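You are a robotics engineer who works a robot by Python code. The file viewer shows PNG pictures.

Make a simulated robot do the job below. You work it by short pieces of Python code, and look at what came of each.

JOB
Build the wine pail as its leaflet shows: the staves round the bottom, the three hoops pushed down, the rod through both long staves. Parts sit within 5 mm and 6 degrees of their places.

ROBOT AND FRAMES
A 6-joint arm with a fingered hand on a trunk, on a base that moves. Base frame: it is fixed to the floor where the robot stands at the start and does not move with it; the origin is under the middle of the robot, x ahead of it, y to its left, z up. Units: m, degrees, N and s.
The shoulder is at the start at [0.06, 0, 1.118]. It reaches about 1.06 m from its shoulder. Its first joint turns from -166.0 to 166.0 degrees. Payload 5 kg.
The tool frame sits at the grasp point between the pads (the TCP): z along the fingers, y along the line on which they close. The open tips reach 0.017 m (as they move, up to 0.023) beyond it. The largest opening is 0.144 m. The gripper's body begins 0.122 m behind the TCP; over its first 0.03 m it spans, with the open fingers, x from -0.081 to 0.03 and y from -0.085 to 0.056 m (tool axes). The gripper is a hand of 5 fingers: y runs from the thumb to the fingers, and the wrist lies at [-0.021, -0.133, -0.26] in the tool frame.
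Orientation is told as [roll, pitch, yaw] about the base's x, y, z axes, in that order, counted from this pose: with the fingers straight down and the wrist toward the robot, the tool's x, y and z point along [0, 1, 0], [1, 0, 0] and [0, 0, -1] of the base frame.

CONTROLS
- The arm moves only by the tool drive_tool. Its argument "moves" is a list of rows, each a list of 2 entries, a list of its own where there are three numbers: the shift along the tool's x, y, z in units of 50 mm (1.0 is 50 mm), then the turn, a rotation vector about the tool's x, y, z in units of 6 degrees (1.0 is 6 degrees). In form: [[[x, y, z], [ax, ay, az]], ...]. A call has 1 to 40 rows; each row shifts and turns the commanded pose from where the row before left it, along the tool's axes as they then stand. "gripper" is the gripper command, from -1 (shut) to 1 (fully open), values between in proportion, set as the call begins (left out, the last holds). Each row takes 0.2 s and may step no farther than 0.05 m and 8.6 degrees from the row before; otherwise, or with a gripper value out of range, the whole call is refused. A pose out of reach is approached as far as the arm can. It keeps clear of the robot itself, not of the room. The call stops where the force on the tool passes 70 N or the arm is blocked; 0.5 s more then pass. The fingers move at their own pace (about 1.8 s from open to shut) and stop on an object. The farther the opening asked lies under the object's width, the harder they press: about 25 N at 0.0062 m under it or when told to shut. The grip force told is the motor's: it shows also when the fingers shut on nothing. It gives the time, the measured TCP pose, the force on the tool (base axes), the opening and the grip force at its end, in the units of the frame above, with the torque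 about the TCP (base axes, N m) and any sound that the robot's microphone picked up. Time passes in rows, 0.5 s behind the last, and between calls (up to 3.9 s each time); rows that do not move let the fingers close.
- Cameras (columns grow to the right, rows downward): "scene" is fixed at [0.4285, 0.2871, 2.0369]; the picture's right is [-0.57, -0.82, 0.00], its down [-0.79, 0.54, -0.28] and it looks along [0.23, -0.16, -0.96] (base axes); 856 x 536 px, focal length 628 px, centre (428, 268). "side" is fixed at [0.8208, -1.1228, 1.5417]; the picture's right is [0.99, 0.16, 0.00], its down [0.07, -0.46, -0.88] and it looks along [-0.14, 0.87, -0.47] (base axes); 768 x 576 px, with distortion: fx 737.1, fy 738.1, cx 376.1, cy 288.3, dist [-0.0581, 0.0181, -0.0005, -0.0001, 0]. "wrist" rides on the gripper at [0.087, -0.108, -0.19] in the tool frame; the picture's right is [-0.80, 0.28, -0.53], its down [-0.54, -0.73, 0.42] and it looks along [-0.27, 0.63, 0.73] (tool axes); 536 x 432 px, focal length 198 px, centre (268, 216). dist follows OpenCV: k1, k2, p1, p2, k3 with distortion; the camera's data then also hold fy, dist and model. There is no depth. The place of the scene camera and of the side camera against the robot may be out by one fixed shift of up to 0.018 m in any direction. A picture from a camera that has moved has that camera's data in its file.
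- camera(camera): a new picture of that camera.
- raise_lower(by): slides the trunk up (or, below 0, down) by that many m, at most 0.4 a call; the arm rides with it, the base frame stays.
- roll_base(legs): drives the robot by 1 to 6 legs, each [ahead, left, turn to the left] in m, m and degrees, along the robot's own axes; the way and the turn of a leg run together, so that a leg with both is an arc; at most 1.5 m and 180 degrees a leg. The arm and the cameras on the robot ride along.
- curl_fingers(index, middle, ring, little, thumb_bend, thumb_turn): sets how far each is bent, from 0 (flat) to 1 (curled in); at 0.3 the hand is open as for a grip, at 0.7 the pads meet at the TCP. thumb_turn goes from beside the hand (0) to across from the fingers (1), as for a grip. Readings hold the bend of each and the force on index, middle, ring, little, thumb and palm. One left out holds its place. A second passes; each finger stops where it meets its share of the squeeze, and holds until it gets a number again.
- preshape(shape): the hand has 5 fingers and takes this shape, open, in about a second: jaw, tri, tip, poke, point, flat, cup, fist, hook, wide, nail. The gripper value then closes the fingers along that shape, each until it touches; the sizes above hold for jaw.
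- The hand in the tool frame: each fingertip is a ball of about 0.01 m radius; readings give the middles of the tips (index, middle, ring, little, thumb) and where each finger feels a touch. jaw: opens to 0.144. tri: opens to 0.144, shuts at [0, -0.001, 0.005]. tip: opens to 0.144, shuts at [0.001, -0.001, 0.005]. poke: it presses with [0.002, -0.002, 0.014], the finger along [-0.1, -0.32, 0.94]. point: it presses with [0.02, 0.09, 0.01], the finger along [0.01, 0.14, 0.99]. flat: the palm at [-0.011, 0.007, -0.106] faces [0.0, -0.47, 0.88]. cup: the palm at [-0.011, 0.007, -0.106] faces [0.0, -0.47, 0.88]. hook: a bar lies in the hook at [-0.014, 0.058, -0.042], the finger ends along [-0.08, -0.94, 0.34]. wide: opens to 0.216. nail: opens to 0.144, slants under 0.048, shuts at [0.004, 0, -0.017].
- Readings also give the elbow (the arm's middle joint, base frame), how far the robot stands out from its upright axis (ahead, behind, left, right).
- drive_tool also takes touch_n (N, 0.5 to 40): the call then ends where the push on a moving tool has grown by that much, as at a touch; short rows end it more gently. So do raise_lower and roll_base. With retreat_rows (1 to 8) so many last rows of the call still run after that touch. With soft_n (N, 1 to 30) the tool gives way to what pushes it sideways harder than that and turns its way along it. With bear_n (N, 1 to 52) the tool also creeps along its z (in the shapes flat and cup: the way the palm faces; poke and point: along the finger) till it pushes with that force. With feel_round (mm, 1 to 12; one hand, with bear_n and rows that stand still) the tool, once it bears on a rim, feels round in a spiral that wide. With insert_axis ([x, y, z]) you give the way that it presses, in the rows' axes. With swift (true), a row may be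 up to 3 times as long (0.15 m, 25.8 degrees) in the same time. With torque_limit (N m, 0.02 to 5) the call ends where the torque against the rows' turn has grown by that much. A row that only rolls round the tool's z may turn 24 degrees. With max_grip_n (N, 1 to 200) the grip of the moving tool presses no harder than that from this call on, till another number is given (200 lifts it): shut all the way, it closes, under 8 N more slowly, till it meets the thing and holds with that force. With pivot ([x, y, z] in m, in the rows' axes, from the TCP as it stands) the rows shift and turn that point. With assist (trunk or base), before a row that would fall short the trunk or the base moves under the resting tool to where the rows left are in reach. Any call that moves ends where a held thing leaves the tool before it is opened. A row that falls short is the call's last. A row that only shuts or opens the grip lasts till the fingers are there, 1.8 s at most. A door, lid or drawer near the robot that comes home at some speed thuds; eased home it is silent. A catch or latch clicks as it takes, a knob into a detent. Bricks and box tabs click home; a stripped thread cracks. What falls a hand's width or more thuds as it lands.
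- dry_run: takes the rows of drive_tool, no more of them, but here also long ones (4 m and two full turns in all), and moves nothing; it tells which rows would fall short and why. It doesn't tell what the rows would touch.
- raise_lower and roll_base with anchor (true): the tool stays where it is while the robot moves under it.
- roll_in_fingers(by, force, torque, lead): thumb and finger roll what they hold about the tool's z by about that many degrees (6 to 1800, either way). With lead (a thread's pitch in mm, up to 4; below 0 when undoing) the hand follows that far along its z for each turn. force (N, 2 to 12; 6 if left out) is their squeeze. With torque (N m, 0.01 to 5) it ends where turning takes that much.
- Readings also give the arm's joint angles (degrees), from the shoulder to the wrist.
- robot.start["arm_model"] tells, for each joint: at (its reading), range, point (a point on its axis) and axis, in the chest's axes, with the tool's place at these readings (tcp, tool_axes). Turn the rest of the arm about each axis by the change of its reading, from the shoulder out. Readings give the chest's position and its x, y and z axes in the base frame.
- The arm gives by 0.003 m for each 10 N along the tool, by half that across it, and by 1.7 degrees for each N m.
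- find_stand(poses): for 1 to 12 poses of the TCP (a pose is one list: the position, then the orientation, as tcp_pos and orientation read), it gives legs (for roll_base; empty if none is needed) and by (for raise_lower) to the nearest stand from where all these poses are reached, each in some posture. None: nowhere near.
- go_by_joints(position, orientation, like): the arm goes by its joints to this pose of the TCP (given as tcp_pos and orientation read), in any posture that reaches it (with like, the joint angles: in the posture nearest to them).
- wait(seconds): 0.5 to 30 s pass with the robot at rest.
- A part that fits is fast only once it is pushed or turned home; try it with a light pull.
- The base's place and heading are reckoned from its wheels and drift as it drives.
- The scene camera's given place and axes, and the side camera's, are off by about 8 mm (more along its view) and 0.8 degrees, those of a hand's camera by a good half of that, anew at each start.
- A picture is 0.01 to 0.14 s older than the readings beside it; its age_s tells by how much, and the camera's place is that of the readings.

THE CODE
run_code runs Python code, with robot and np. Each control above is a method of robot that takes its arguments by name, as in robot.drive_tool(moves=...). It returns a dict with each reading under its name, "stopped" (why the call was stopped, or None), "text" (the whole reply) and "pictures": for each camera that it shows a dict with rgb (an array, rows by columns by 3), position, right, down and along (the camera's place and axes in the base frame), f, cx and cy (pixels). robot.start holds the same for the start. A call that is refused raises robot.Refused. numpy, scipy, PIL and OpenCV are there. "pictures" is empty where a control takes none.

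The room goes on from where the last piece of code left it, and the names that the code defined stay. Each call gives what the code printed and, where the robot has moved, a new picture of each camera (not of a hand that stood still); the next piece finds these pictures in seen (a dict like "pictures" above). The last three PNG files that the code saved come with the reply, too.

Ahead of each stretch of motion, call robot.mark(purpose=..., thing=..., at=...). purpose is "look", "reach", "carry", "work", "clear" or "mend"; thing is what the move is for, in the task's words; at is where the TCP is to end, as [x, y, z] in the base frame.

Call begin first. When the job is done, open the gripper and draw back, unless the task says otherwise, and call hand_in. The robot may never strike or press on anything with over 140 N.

Request:
begin()

```text
The code runs in /workdir/runs/start0.
clock: 0.0
tcp_pos: [0.4681, -0.441, 1.0655]
orientation: [0.0, 0.0, 0.0]
contact_force: [-0.3, 0.6, 0.6]
wrist_torque: [-0.01, -0.02, 0.02]
gripper_width: 0.1434
finger_force: 0.1
shape: jaw
bend: [0.3, 0.3, 0.3, 0.3, 0.3, 0.97]
finger forces: [0.1, 0.0, 0.1, 0.0, 0.0, 0.0]
fingertips: [[0.0096, 0.0812, 0.0048], [-0.0154, 0.0824, 0.0064], [-0.0389, 0.083, 0.0], [-0.0612, 0.0801, -0.0267], [0.0001, -0.0826, 0.0029]]
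joint angles: [59.2, 17.1, 0.0, 94.9, 22.3, 63.5, -96.2]
elbow: [0.1309, -0.1201, 1.4449]
trunk travel left (down, up): [-0.527, 0.063]
robot x, y, heading: [0.0019, 0.0005, -0.2]
stands out: [0.577, 0.319, 0.319, 0.529]
chest position: [-0.0002, -0.0017, 1.1169]
chest axes: [[1.0, 0.0, -0.0005], [0.0, 1.0, 0.0009], [0.0005, -0.0009, 1.0]]
at 0 s; pictures: scene, wrist, side
```

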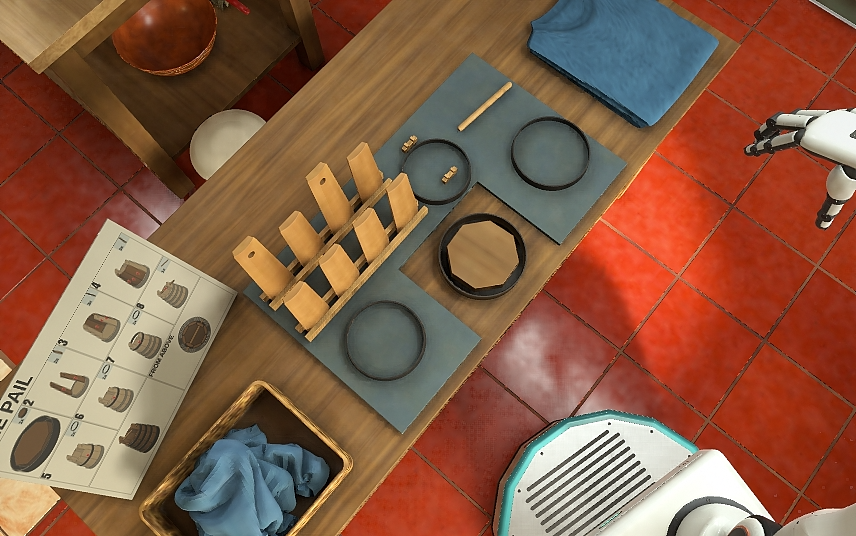

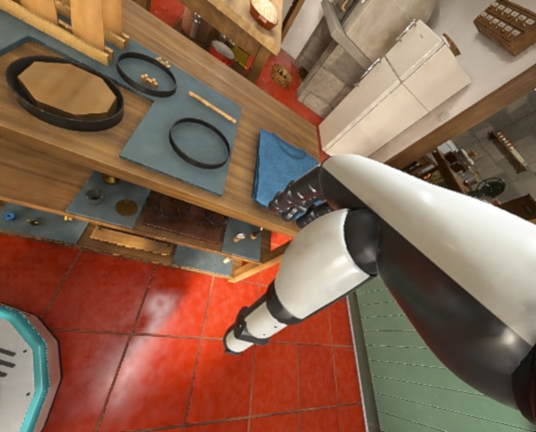

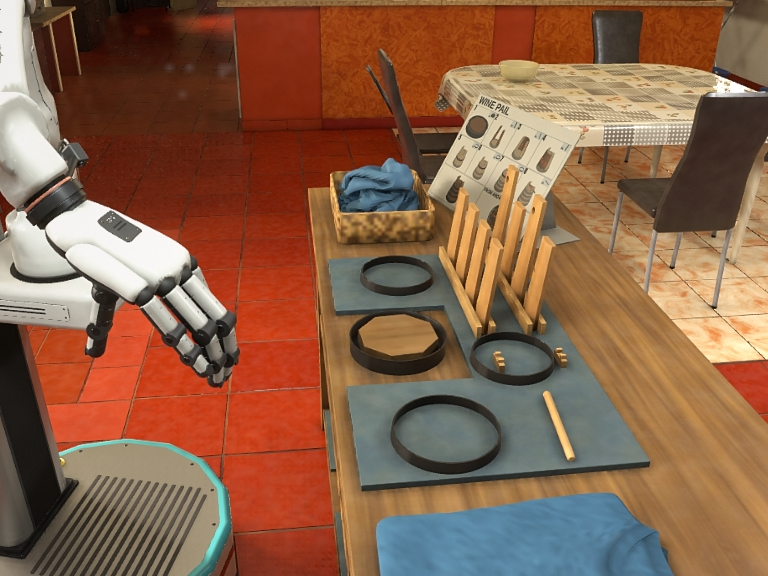

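```python
from PIL import Image
import cv2, os
print(os.getcwd())
S=robot.start
print(S.keys())
for k,v in S['pictures'].items():
    print(k,{a:(b if a!='rgb' else b.shape) for a,b in v.items()})
print(S['arm_model'])
def crop(img,box,scale,name,rot=0):
    im=Image.fromarray(img).crop(box)
    im=im.resize((int(im.width*scale),int(im.height*scale)),Image.LANCZOS)
    if rot: im=im.rotate(rot,expand=True,resample=Image.BICUBIC)
    im.save(name)
P0=S['pictures']
crop(P0['scene']['rgb'],(0,210,250,510),4,'leaf.png',rot=-62)
crop(P0['scene']['rgb'],(220,40,640,440),3,'parts.png')
crop(P0['side']['rgb'],(320,80,660,500),3,'sideparts.png')
```

```text
/workdir/runs/start0
dict_keys(['stopped', 'text', 'clock', 'tcp_pos', 'orientation', 'contact_force', 'wrist_torque', 'gripper_width', 'finger_force', 'shape', 'bend', 'finger forces', 'fingertips', 'joint angles', 'elbow', 'trunk travel left (down, up)', 'robot x, y, heading', 'stands out', 'chest position', 'chest axes', 'pictures', 'arm_model'])
scene {'position': array([0.4285, 0.2871, 2.0369]), 'right': array([-0.5677, -0.8232,  0.    ]), 'down': array([-0.7897,  0.5446, -0.2824]), 'along': array([ 0.2325, -0.1603, -0.9593]), 'f': 627.9, 'cx': 428.0, 'cy': 268.0, 'age_s': 0.07, 'rgb': (536, 856, 3)}
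wrist {'position': array([ 0.3606, -0.3512,  1.2554]), 'right': array([ 0.2842, -0.7969,  0.5331]), 'down': array([-0.7264, -0.5419, -0.4227]), 'along': array([ 0.6258, -0.2671, -0.7329]), 'f': 198.5, 'cx': 268.0, 'cy': 216.0, 'age_s': 0.02, 'rgb': (432, 536, 3)}
side {'position': array([ 0.8208, -1.1228,  1.5417]), 'right': array([0.9875, 0.1579, 0.    ]), 'down': array([ 0.0741, -0.4633, -0.8831]), 'along': array([-0.1395,  0.872 , -0.4692]), 'f': 737.1, 'cx': 376.1, 'cy': 288.3, 'fy': 738.1, 'dist': array([-0.0581,  0.0181, -0.0005, -0.0001,  0.    ]), 'model': 'radial', 'age_s': 0.048, 'rgb': (576, 768, 3)}
{'at': [59.17, 17.12, 0.0, 94.86, 22.34, 63.47, -96.16], 'range': [[-164.0, 164.0], [-84.0, 118.0], [0.0, 0.0], [2.0, 147.0], [-164.0, 164.0], [-164.0, 164.0], [-172.0, 172.0]], 'point': [[0.0595, 0.0008, -0.1714], [0.0594, 0.001, 0.0003], [0.0754, -0.0258, 0.1017], [0.1318, -0.1203, 0.327], [0.2017, -0.2374, 0.3143], [0.3343, -0.4596, 0.2101], [0.3765, -0.4597, 0.1542]], 'axis': [[0.0005, -0.0009, -1.0], [0.8587, 0.5125, 0.0], [0.0, 0.0, 0.0], [0.8587, 0.5125, 0.0], [0.4755, -0.7966, -0.3733], [0.9885, -0.0935, 0.1187], [0.6017, -0.0011, -0.7987]], 'slides': [False, False, False, False, False, False, False], 'tcp': [0.4676, -0.4386, -0.0501], 'tool_axes': [[0.0006, 1.0, -0.0009], [1.0, -0.0006, -0.0001], [-0.0001, -0.0009, -1.0]]}
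at 0 s; pictures: leaf.png, parts.png, sideparts.png
```

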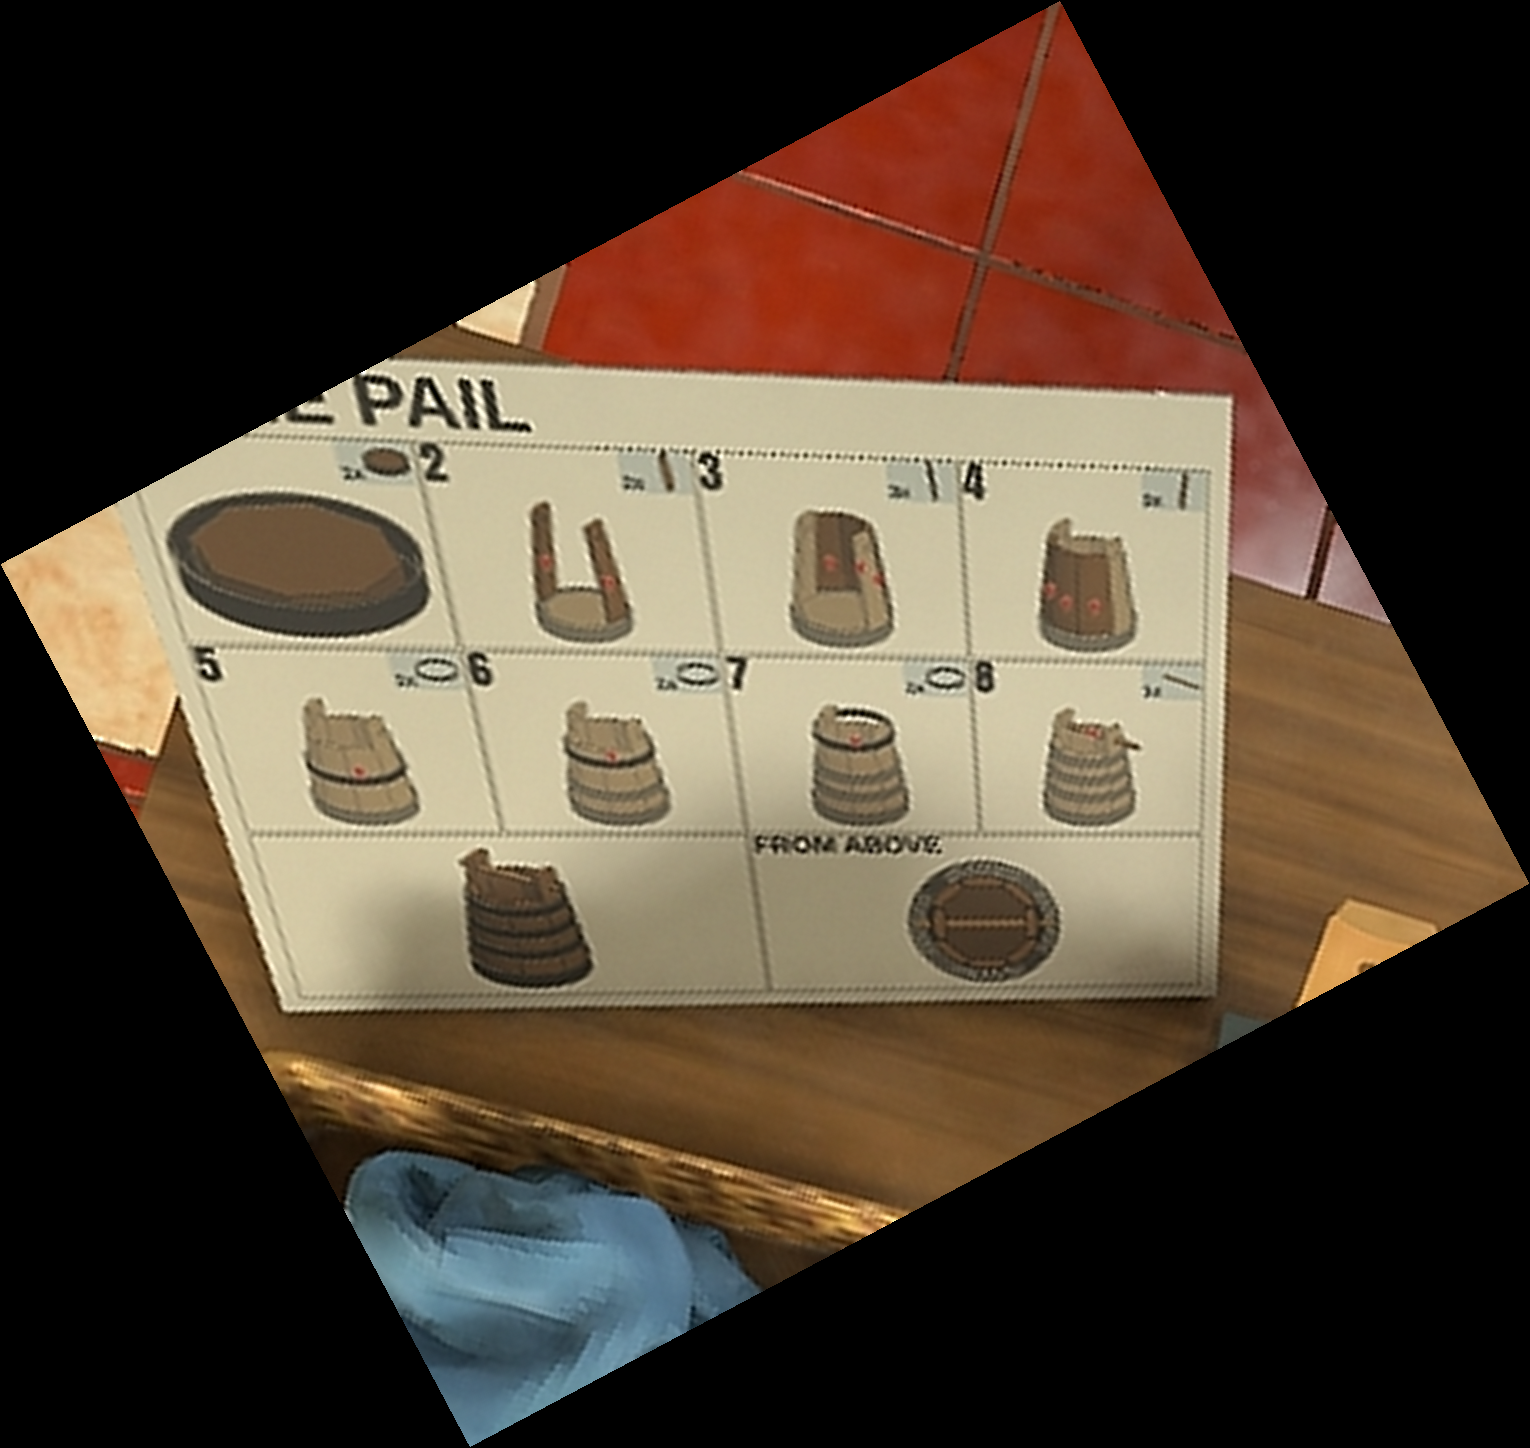

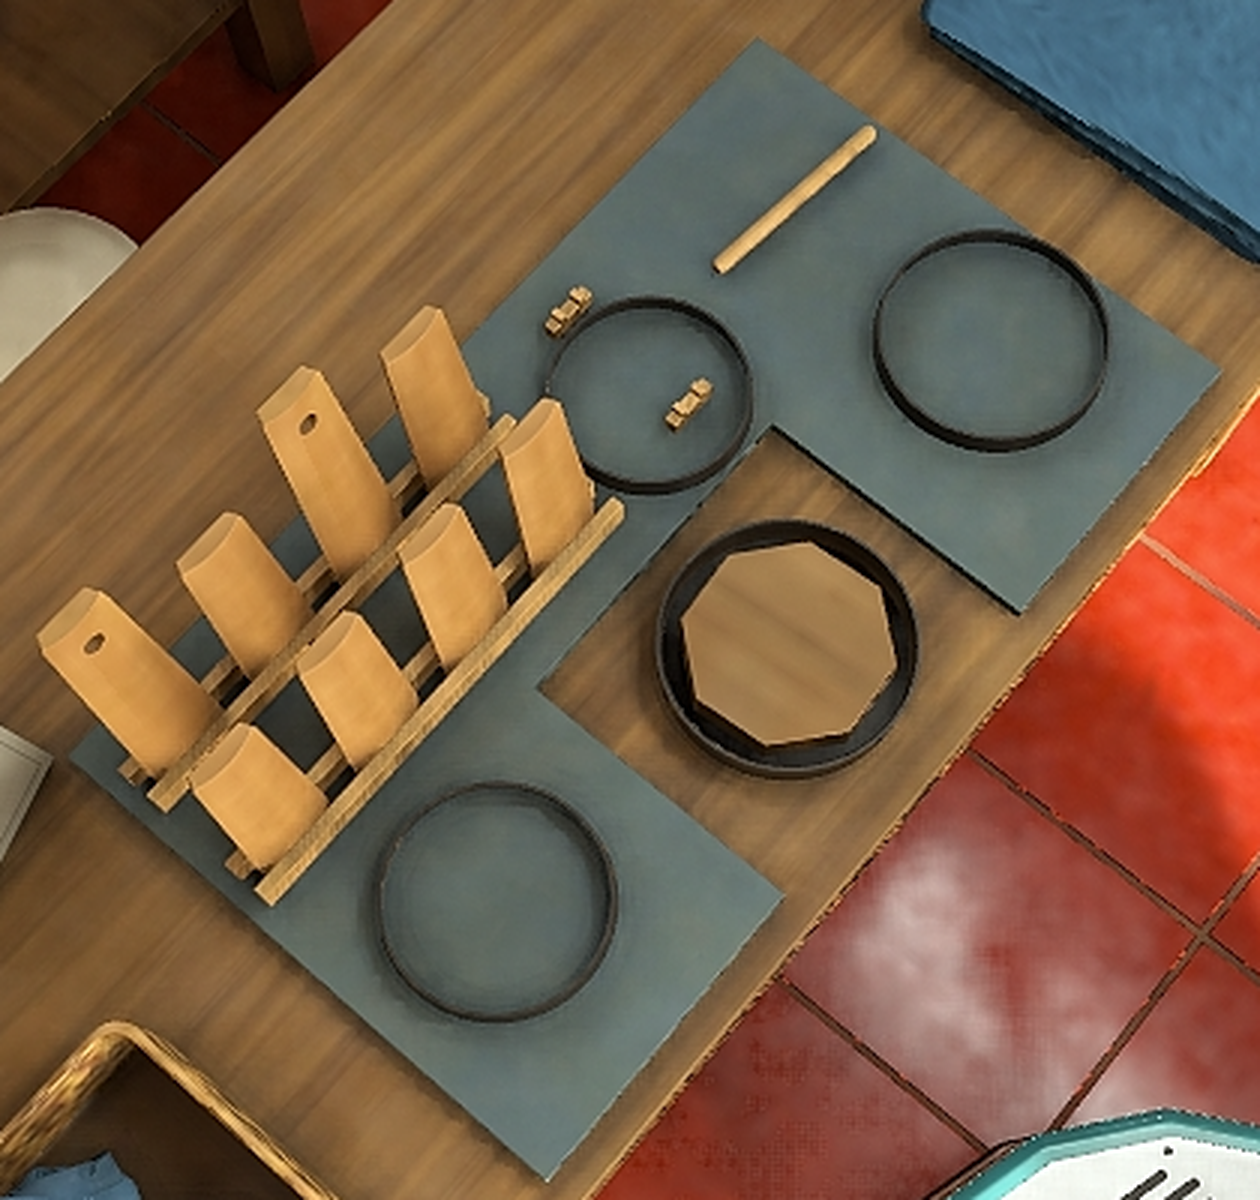

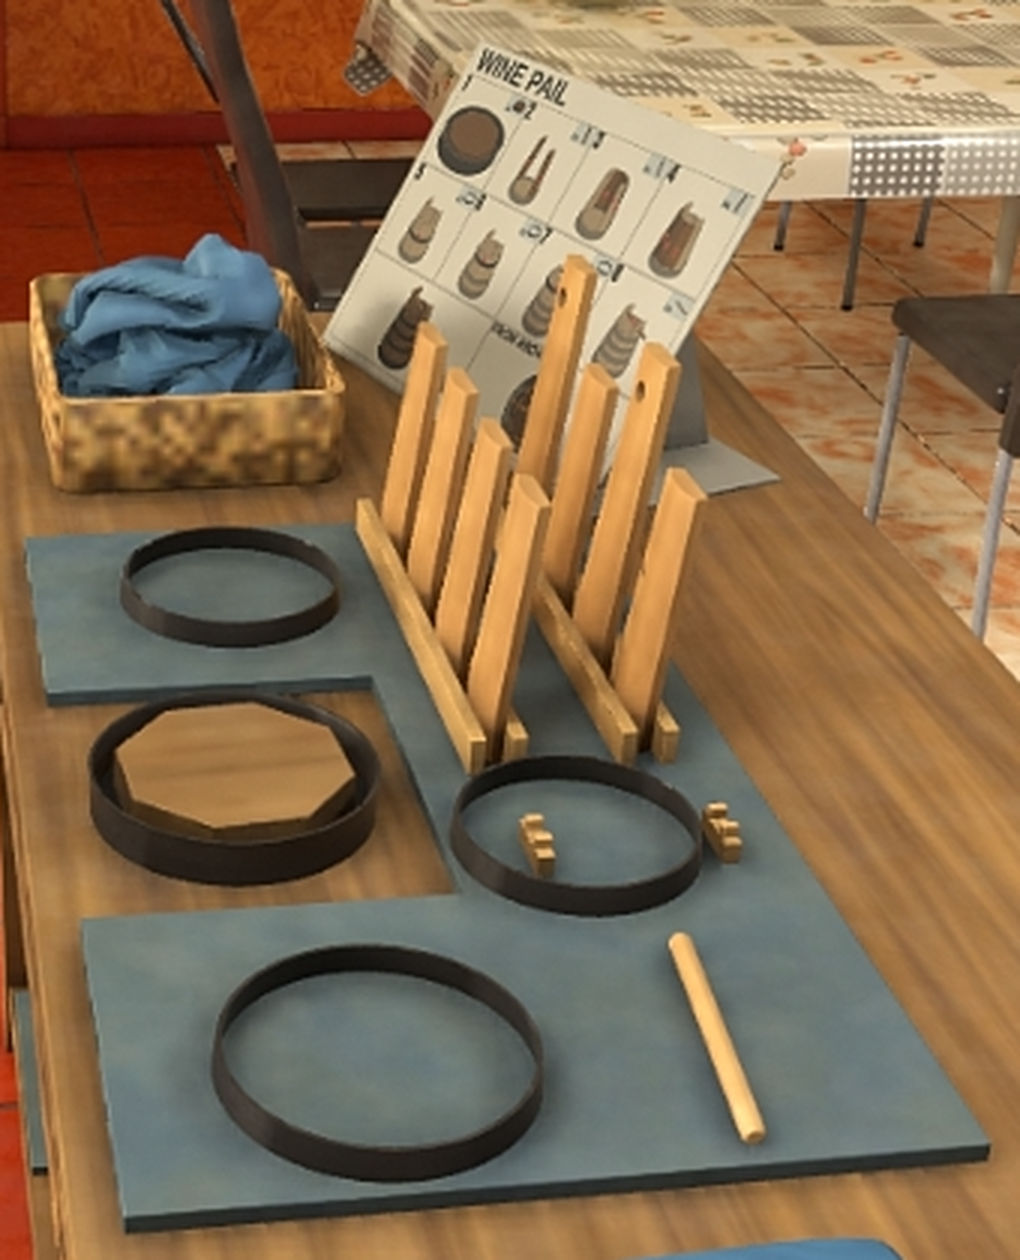

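```python
def avgpic(cam,n=8):
    acc=None
    for i in range(n):
        r=robot.camera(camera=cam)
        p=r['pictures'][cam]
        acc=p['rgb'].astype(float) if acc is None else acc+p['rgb']
    q=dict(p); q['rgb']=(acc/n).round().astype(np.uint8); q['clock']=r.get('clock')
    return q
sc0=avgpic('scene'); sd0=avgpic('side'); wr0=avgpic('wrist')
print(sc0['clock'],wr0['clock'])
# rectify leaflet
src=np.float32([[108,219],[237,292],[132,499],[0,475]])
img=sc0['rgb']
crop(img,(0,210,250,510),6,'leaf0.png')
crop(sd0['rgb'],(420,85,600,255),8,'leaf1.png')
```

```text
None None
at 0 s; pictures: leaf0.png, leaf1.png
```

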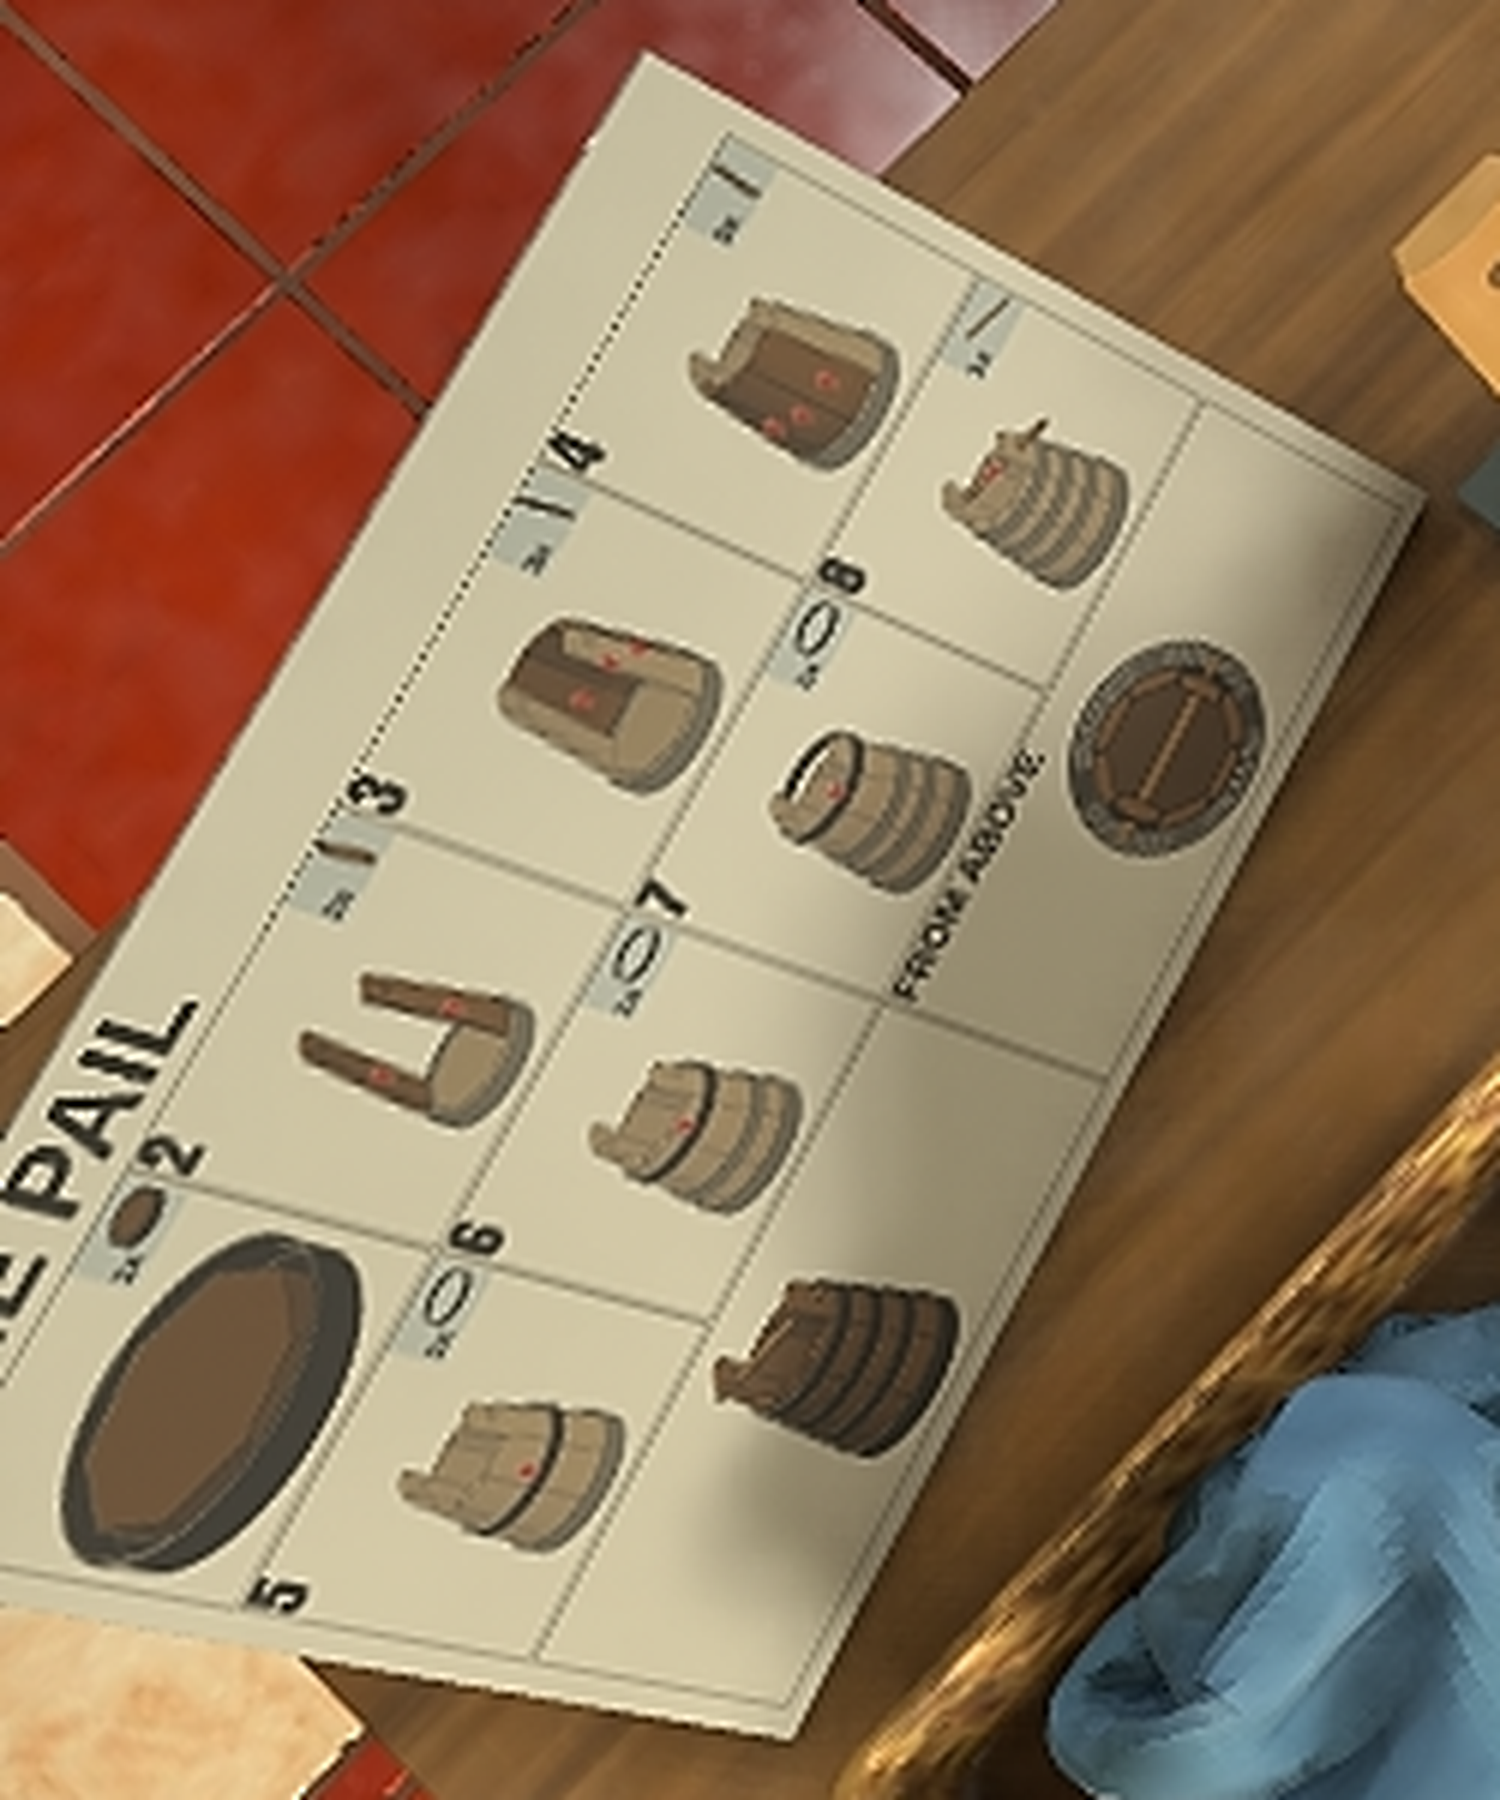

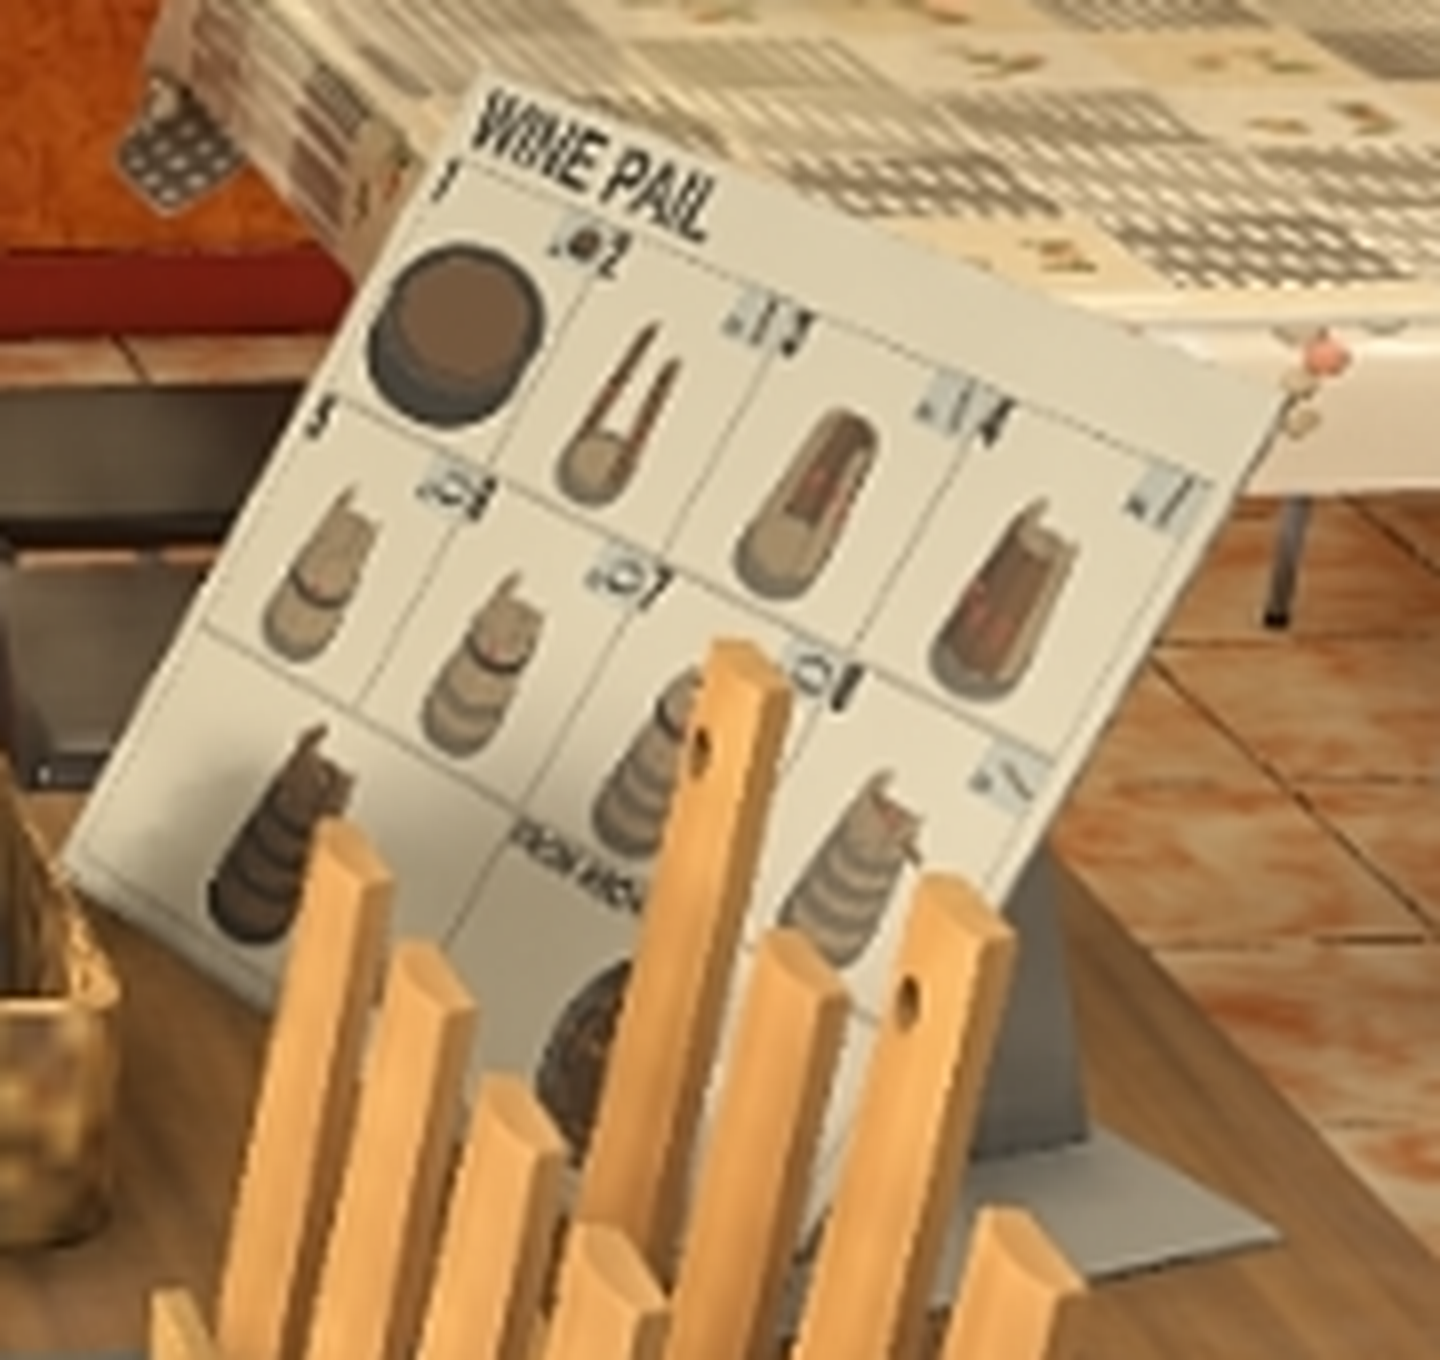

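```python
# rectify using inner frame grid points (in 6x crop coords)
def c2p(x,y,box,s): return np.array([box[0]+x/s-0.5, box[1]+y/s-0.5])
b=(0,210,250,510)
src=np.float32([c2p(727,132,b,6),c2p(1405,505,b,6),c2p(790,1705,b,6),c2p(240,1612,b,6)])
W=1900;H=1300
dst=np.float32([[W-40,100],[W-40,H-40],[40,H-40],[40,100+(H-140)/3]])
Hm=cv2.getPerspectiveTransform(src,dst)
Image.fromarray(cv2.warpPerspective(sc0['rgb'],Hm,(W,H),flags=cv2.INTER_CUBIC)).save('leafr.png')
crop(sc0['rgb'],(225,130,445,350),7,'z1.png')
crop(sd0['rgb'],(420,150,580,390),7,'z2.png')
```

```text
at 0 s; pictures: leafr.png, z1.png, z2.png
```

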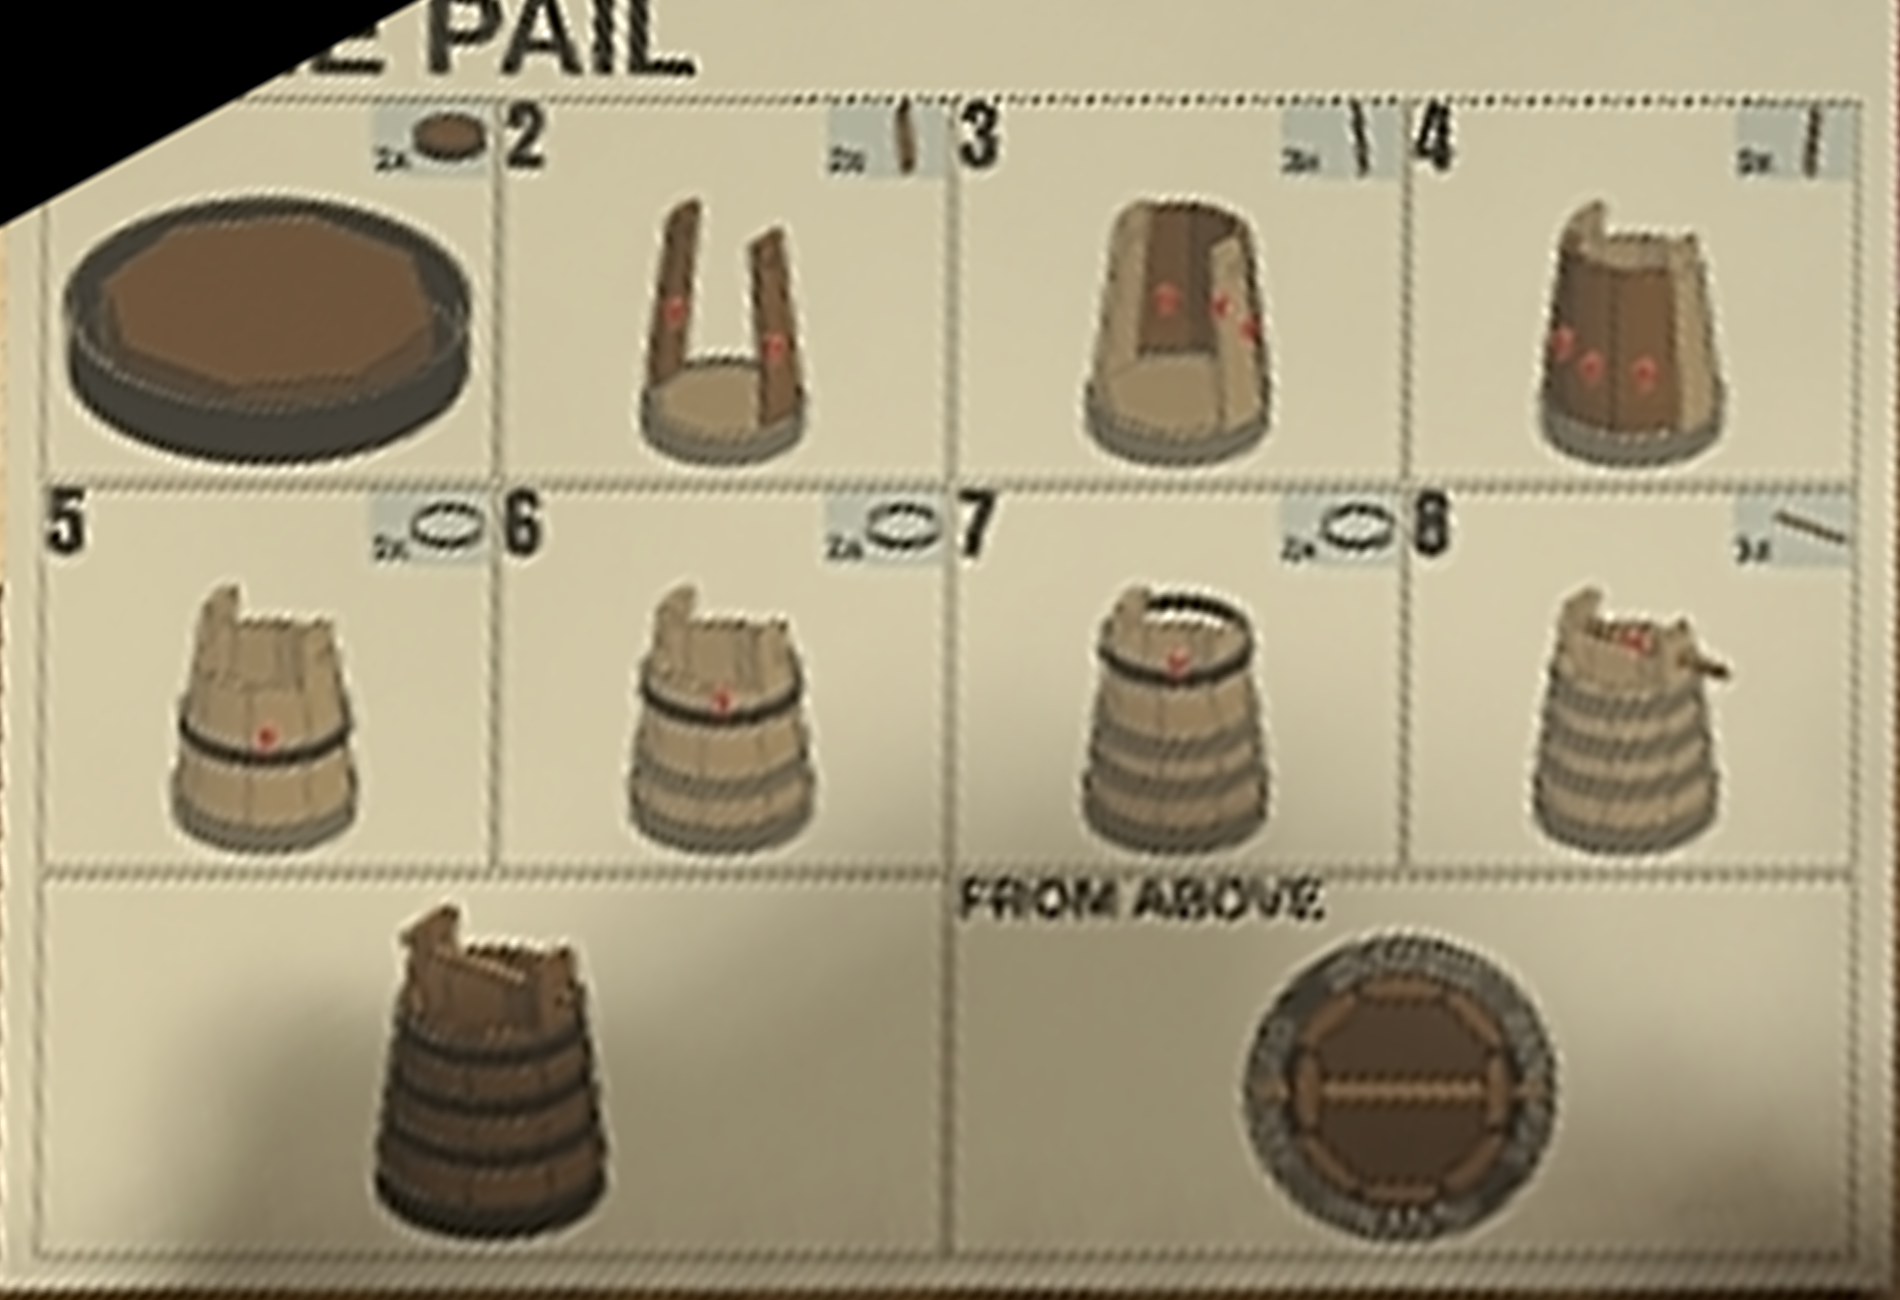

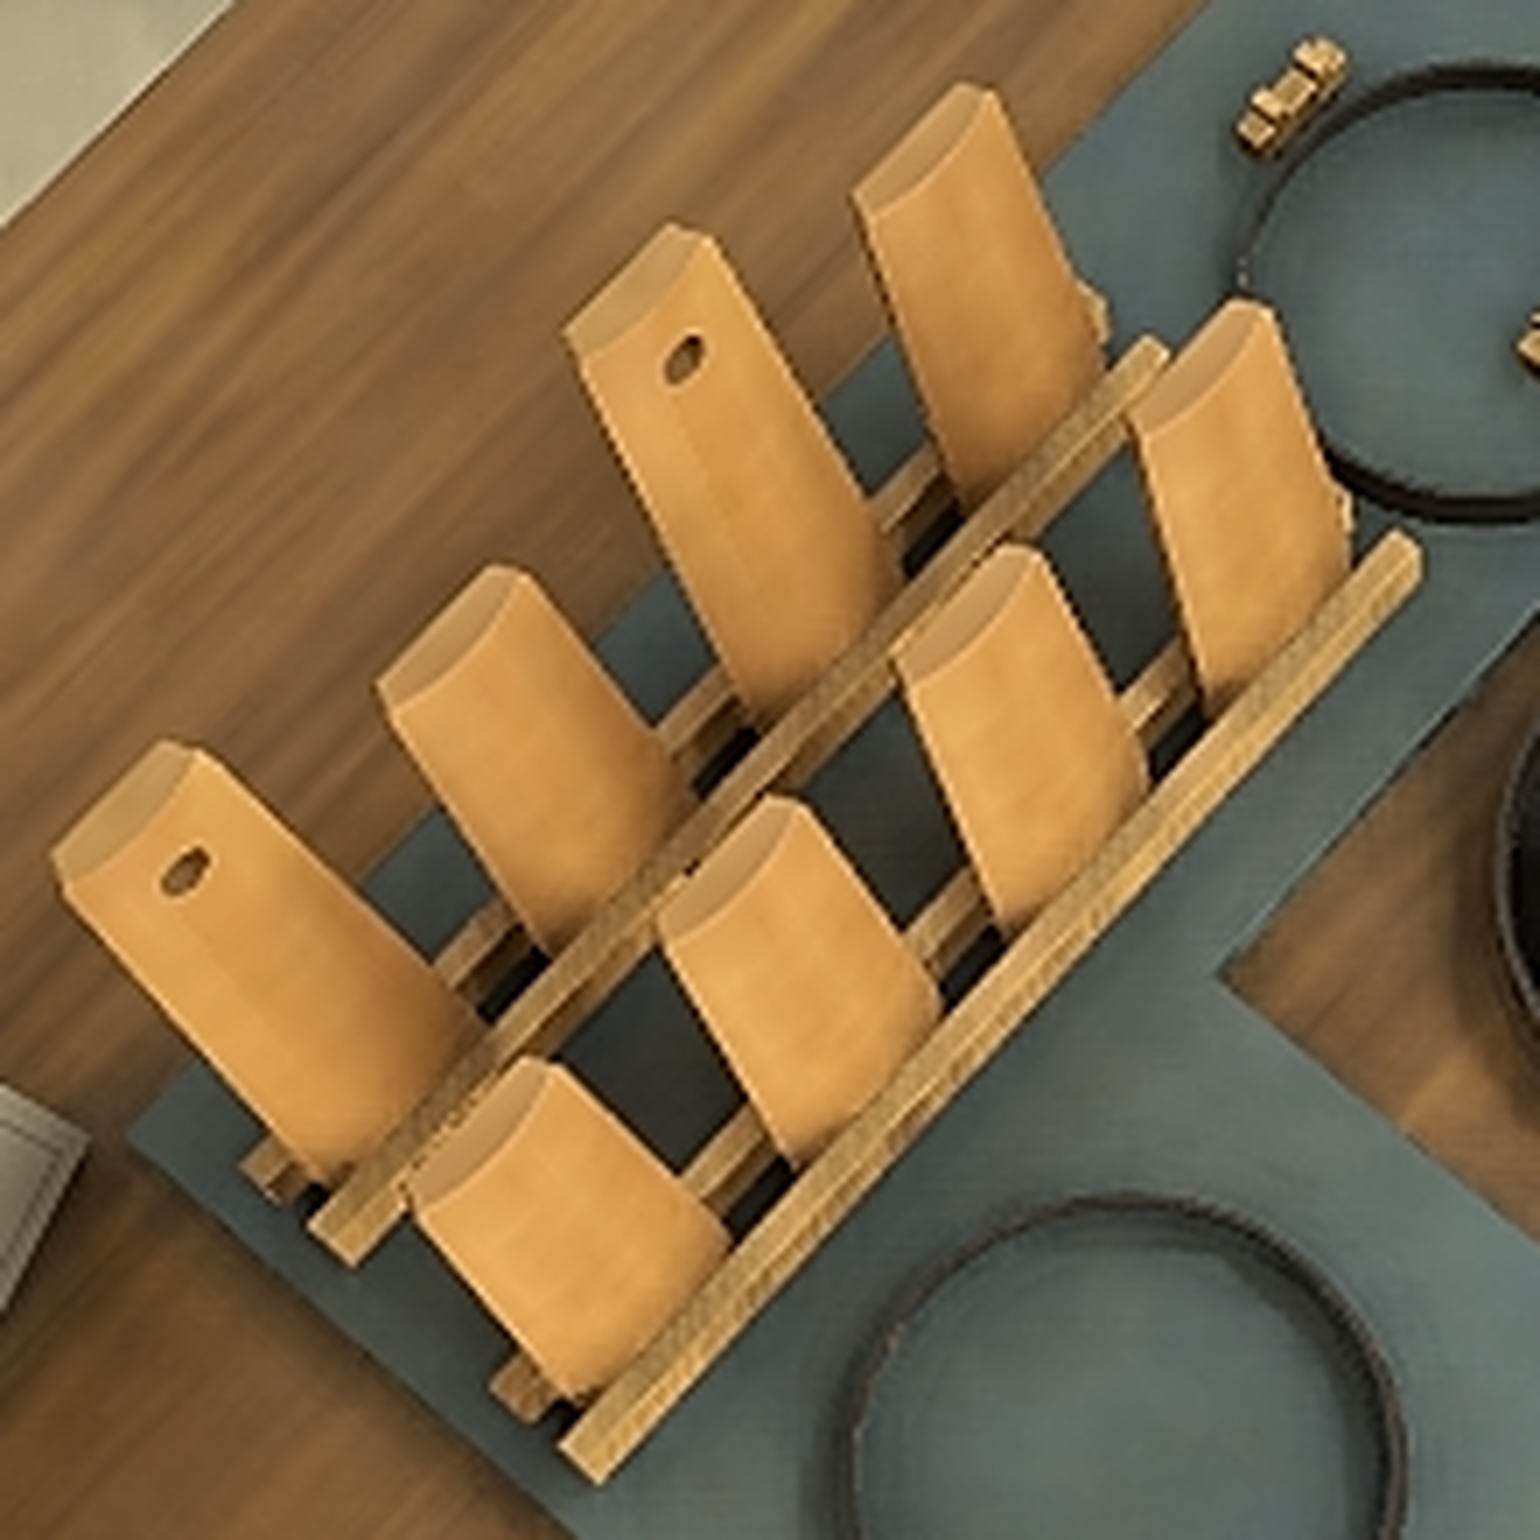

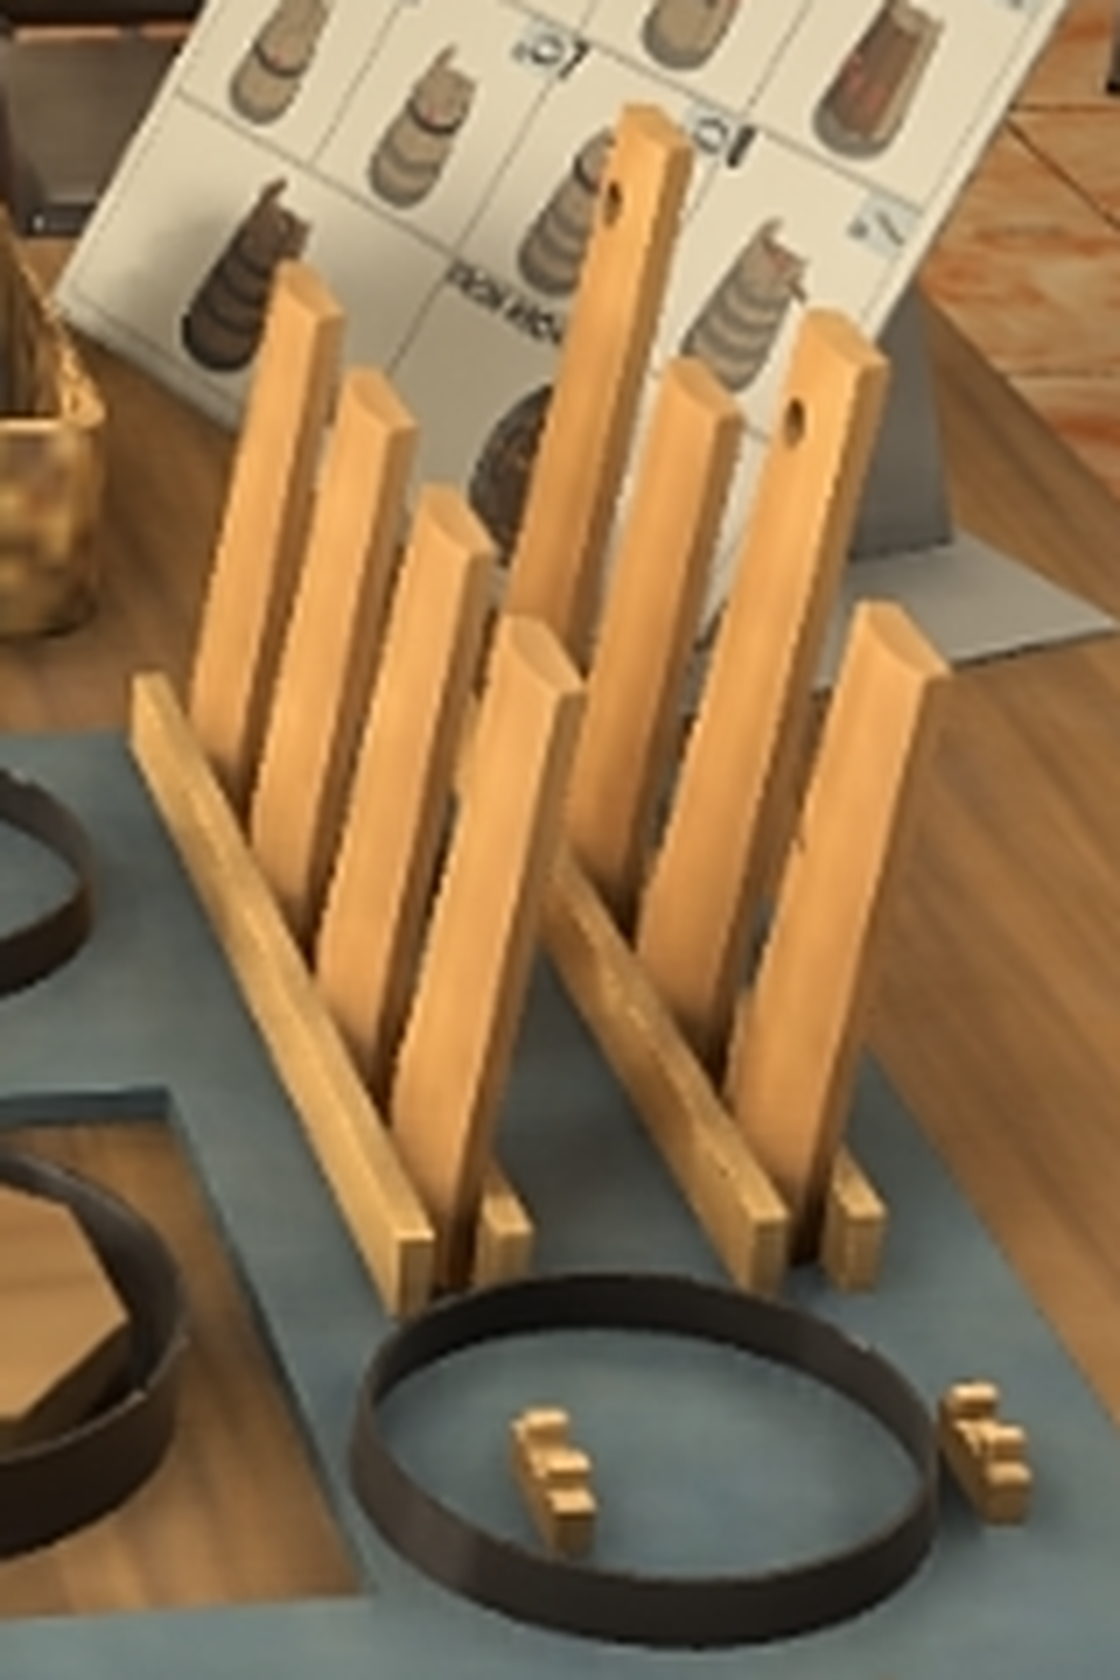

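```python
crop(sc0['rgb'],(425,200,545,310),12,'z1.png')
crop(sd0['rgb'],(335,295,465,385),12,'z2.png')
crop(wr0['rgb'],(0,0,260,210),6,'z3.png')
```

```text
at 0 s; pictures: z1.png, z2.png, z3.png
```

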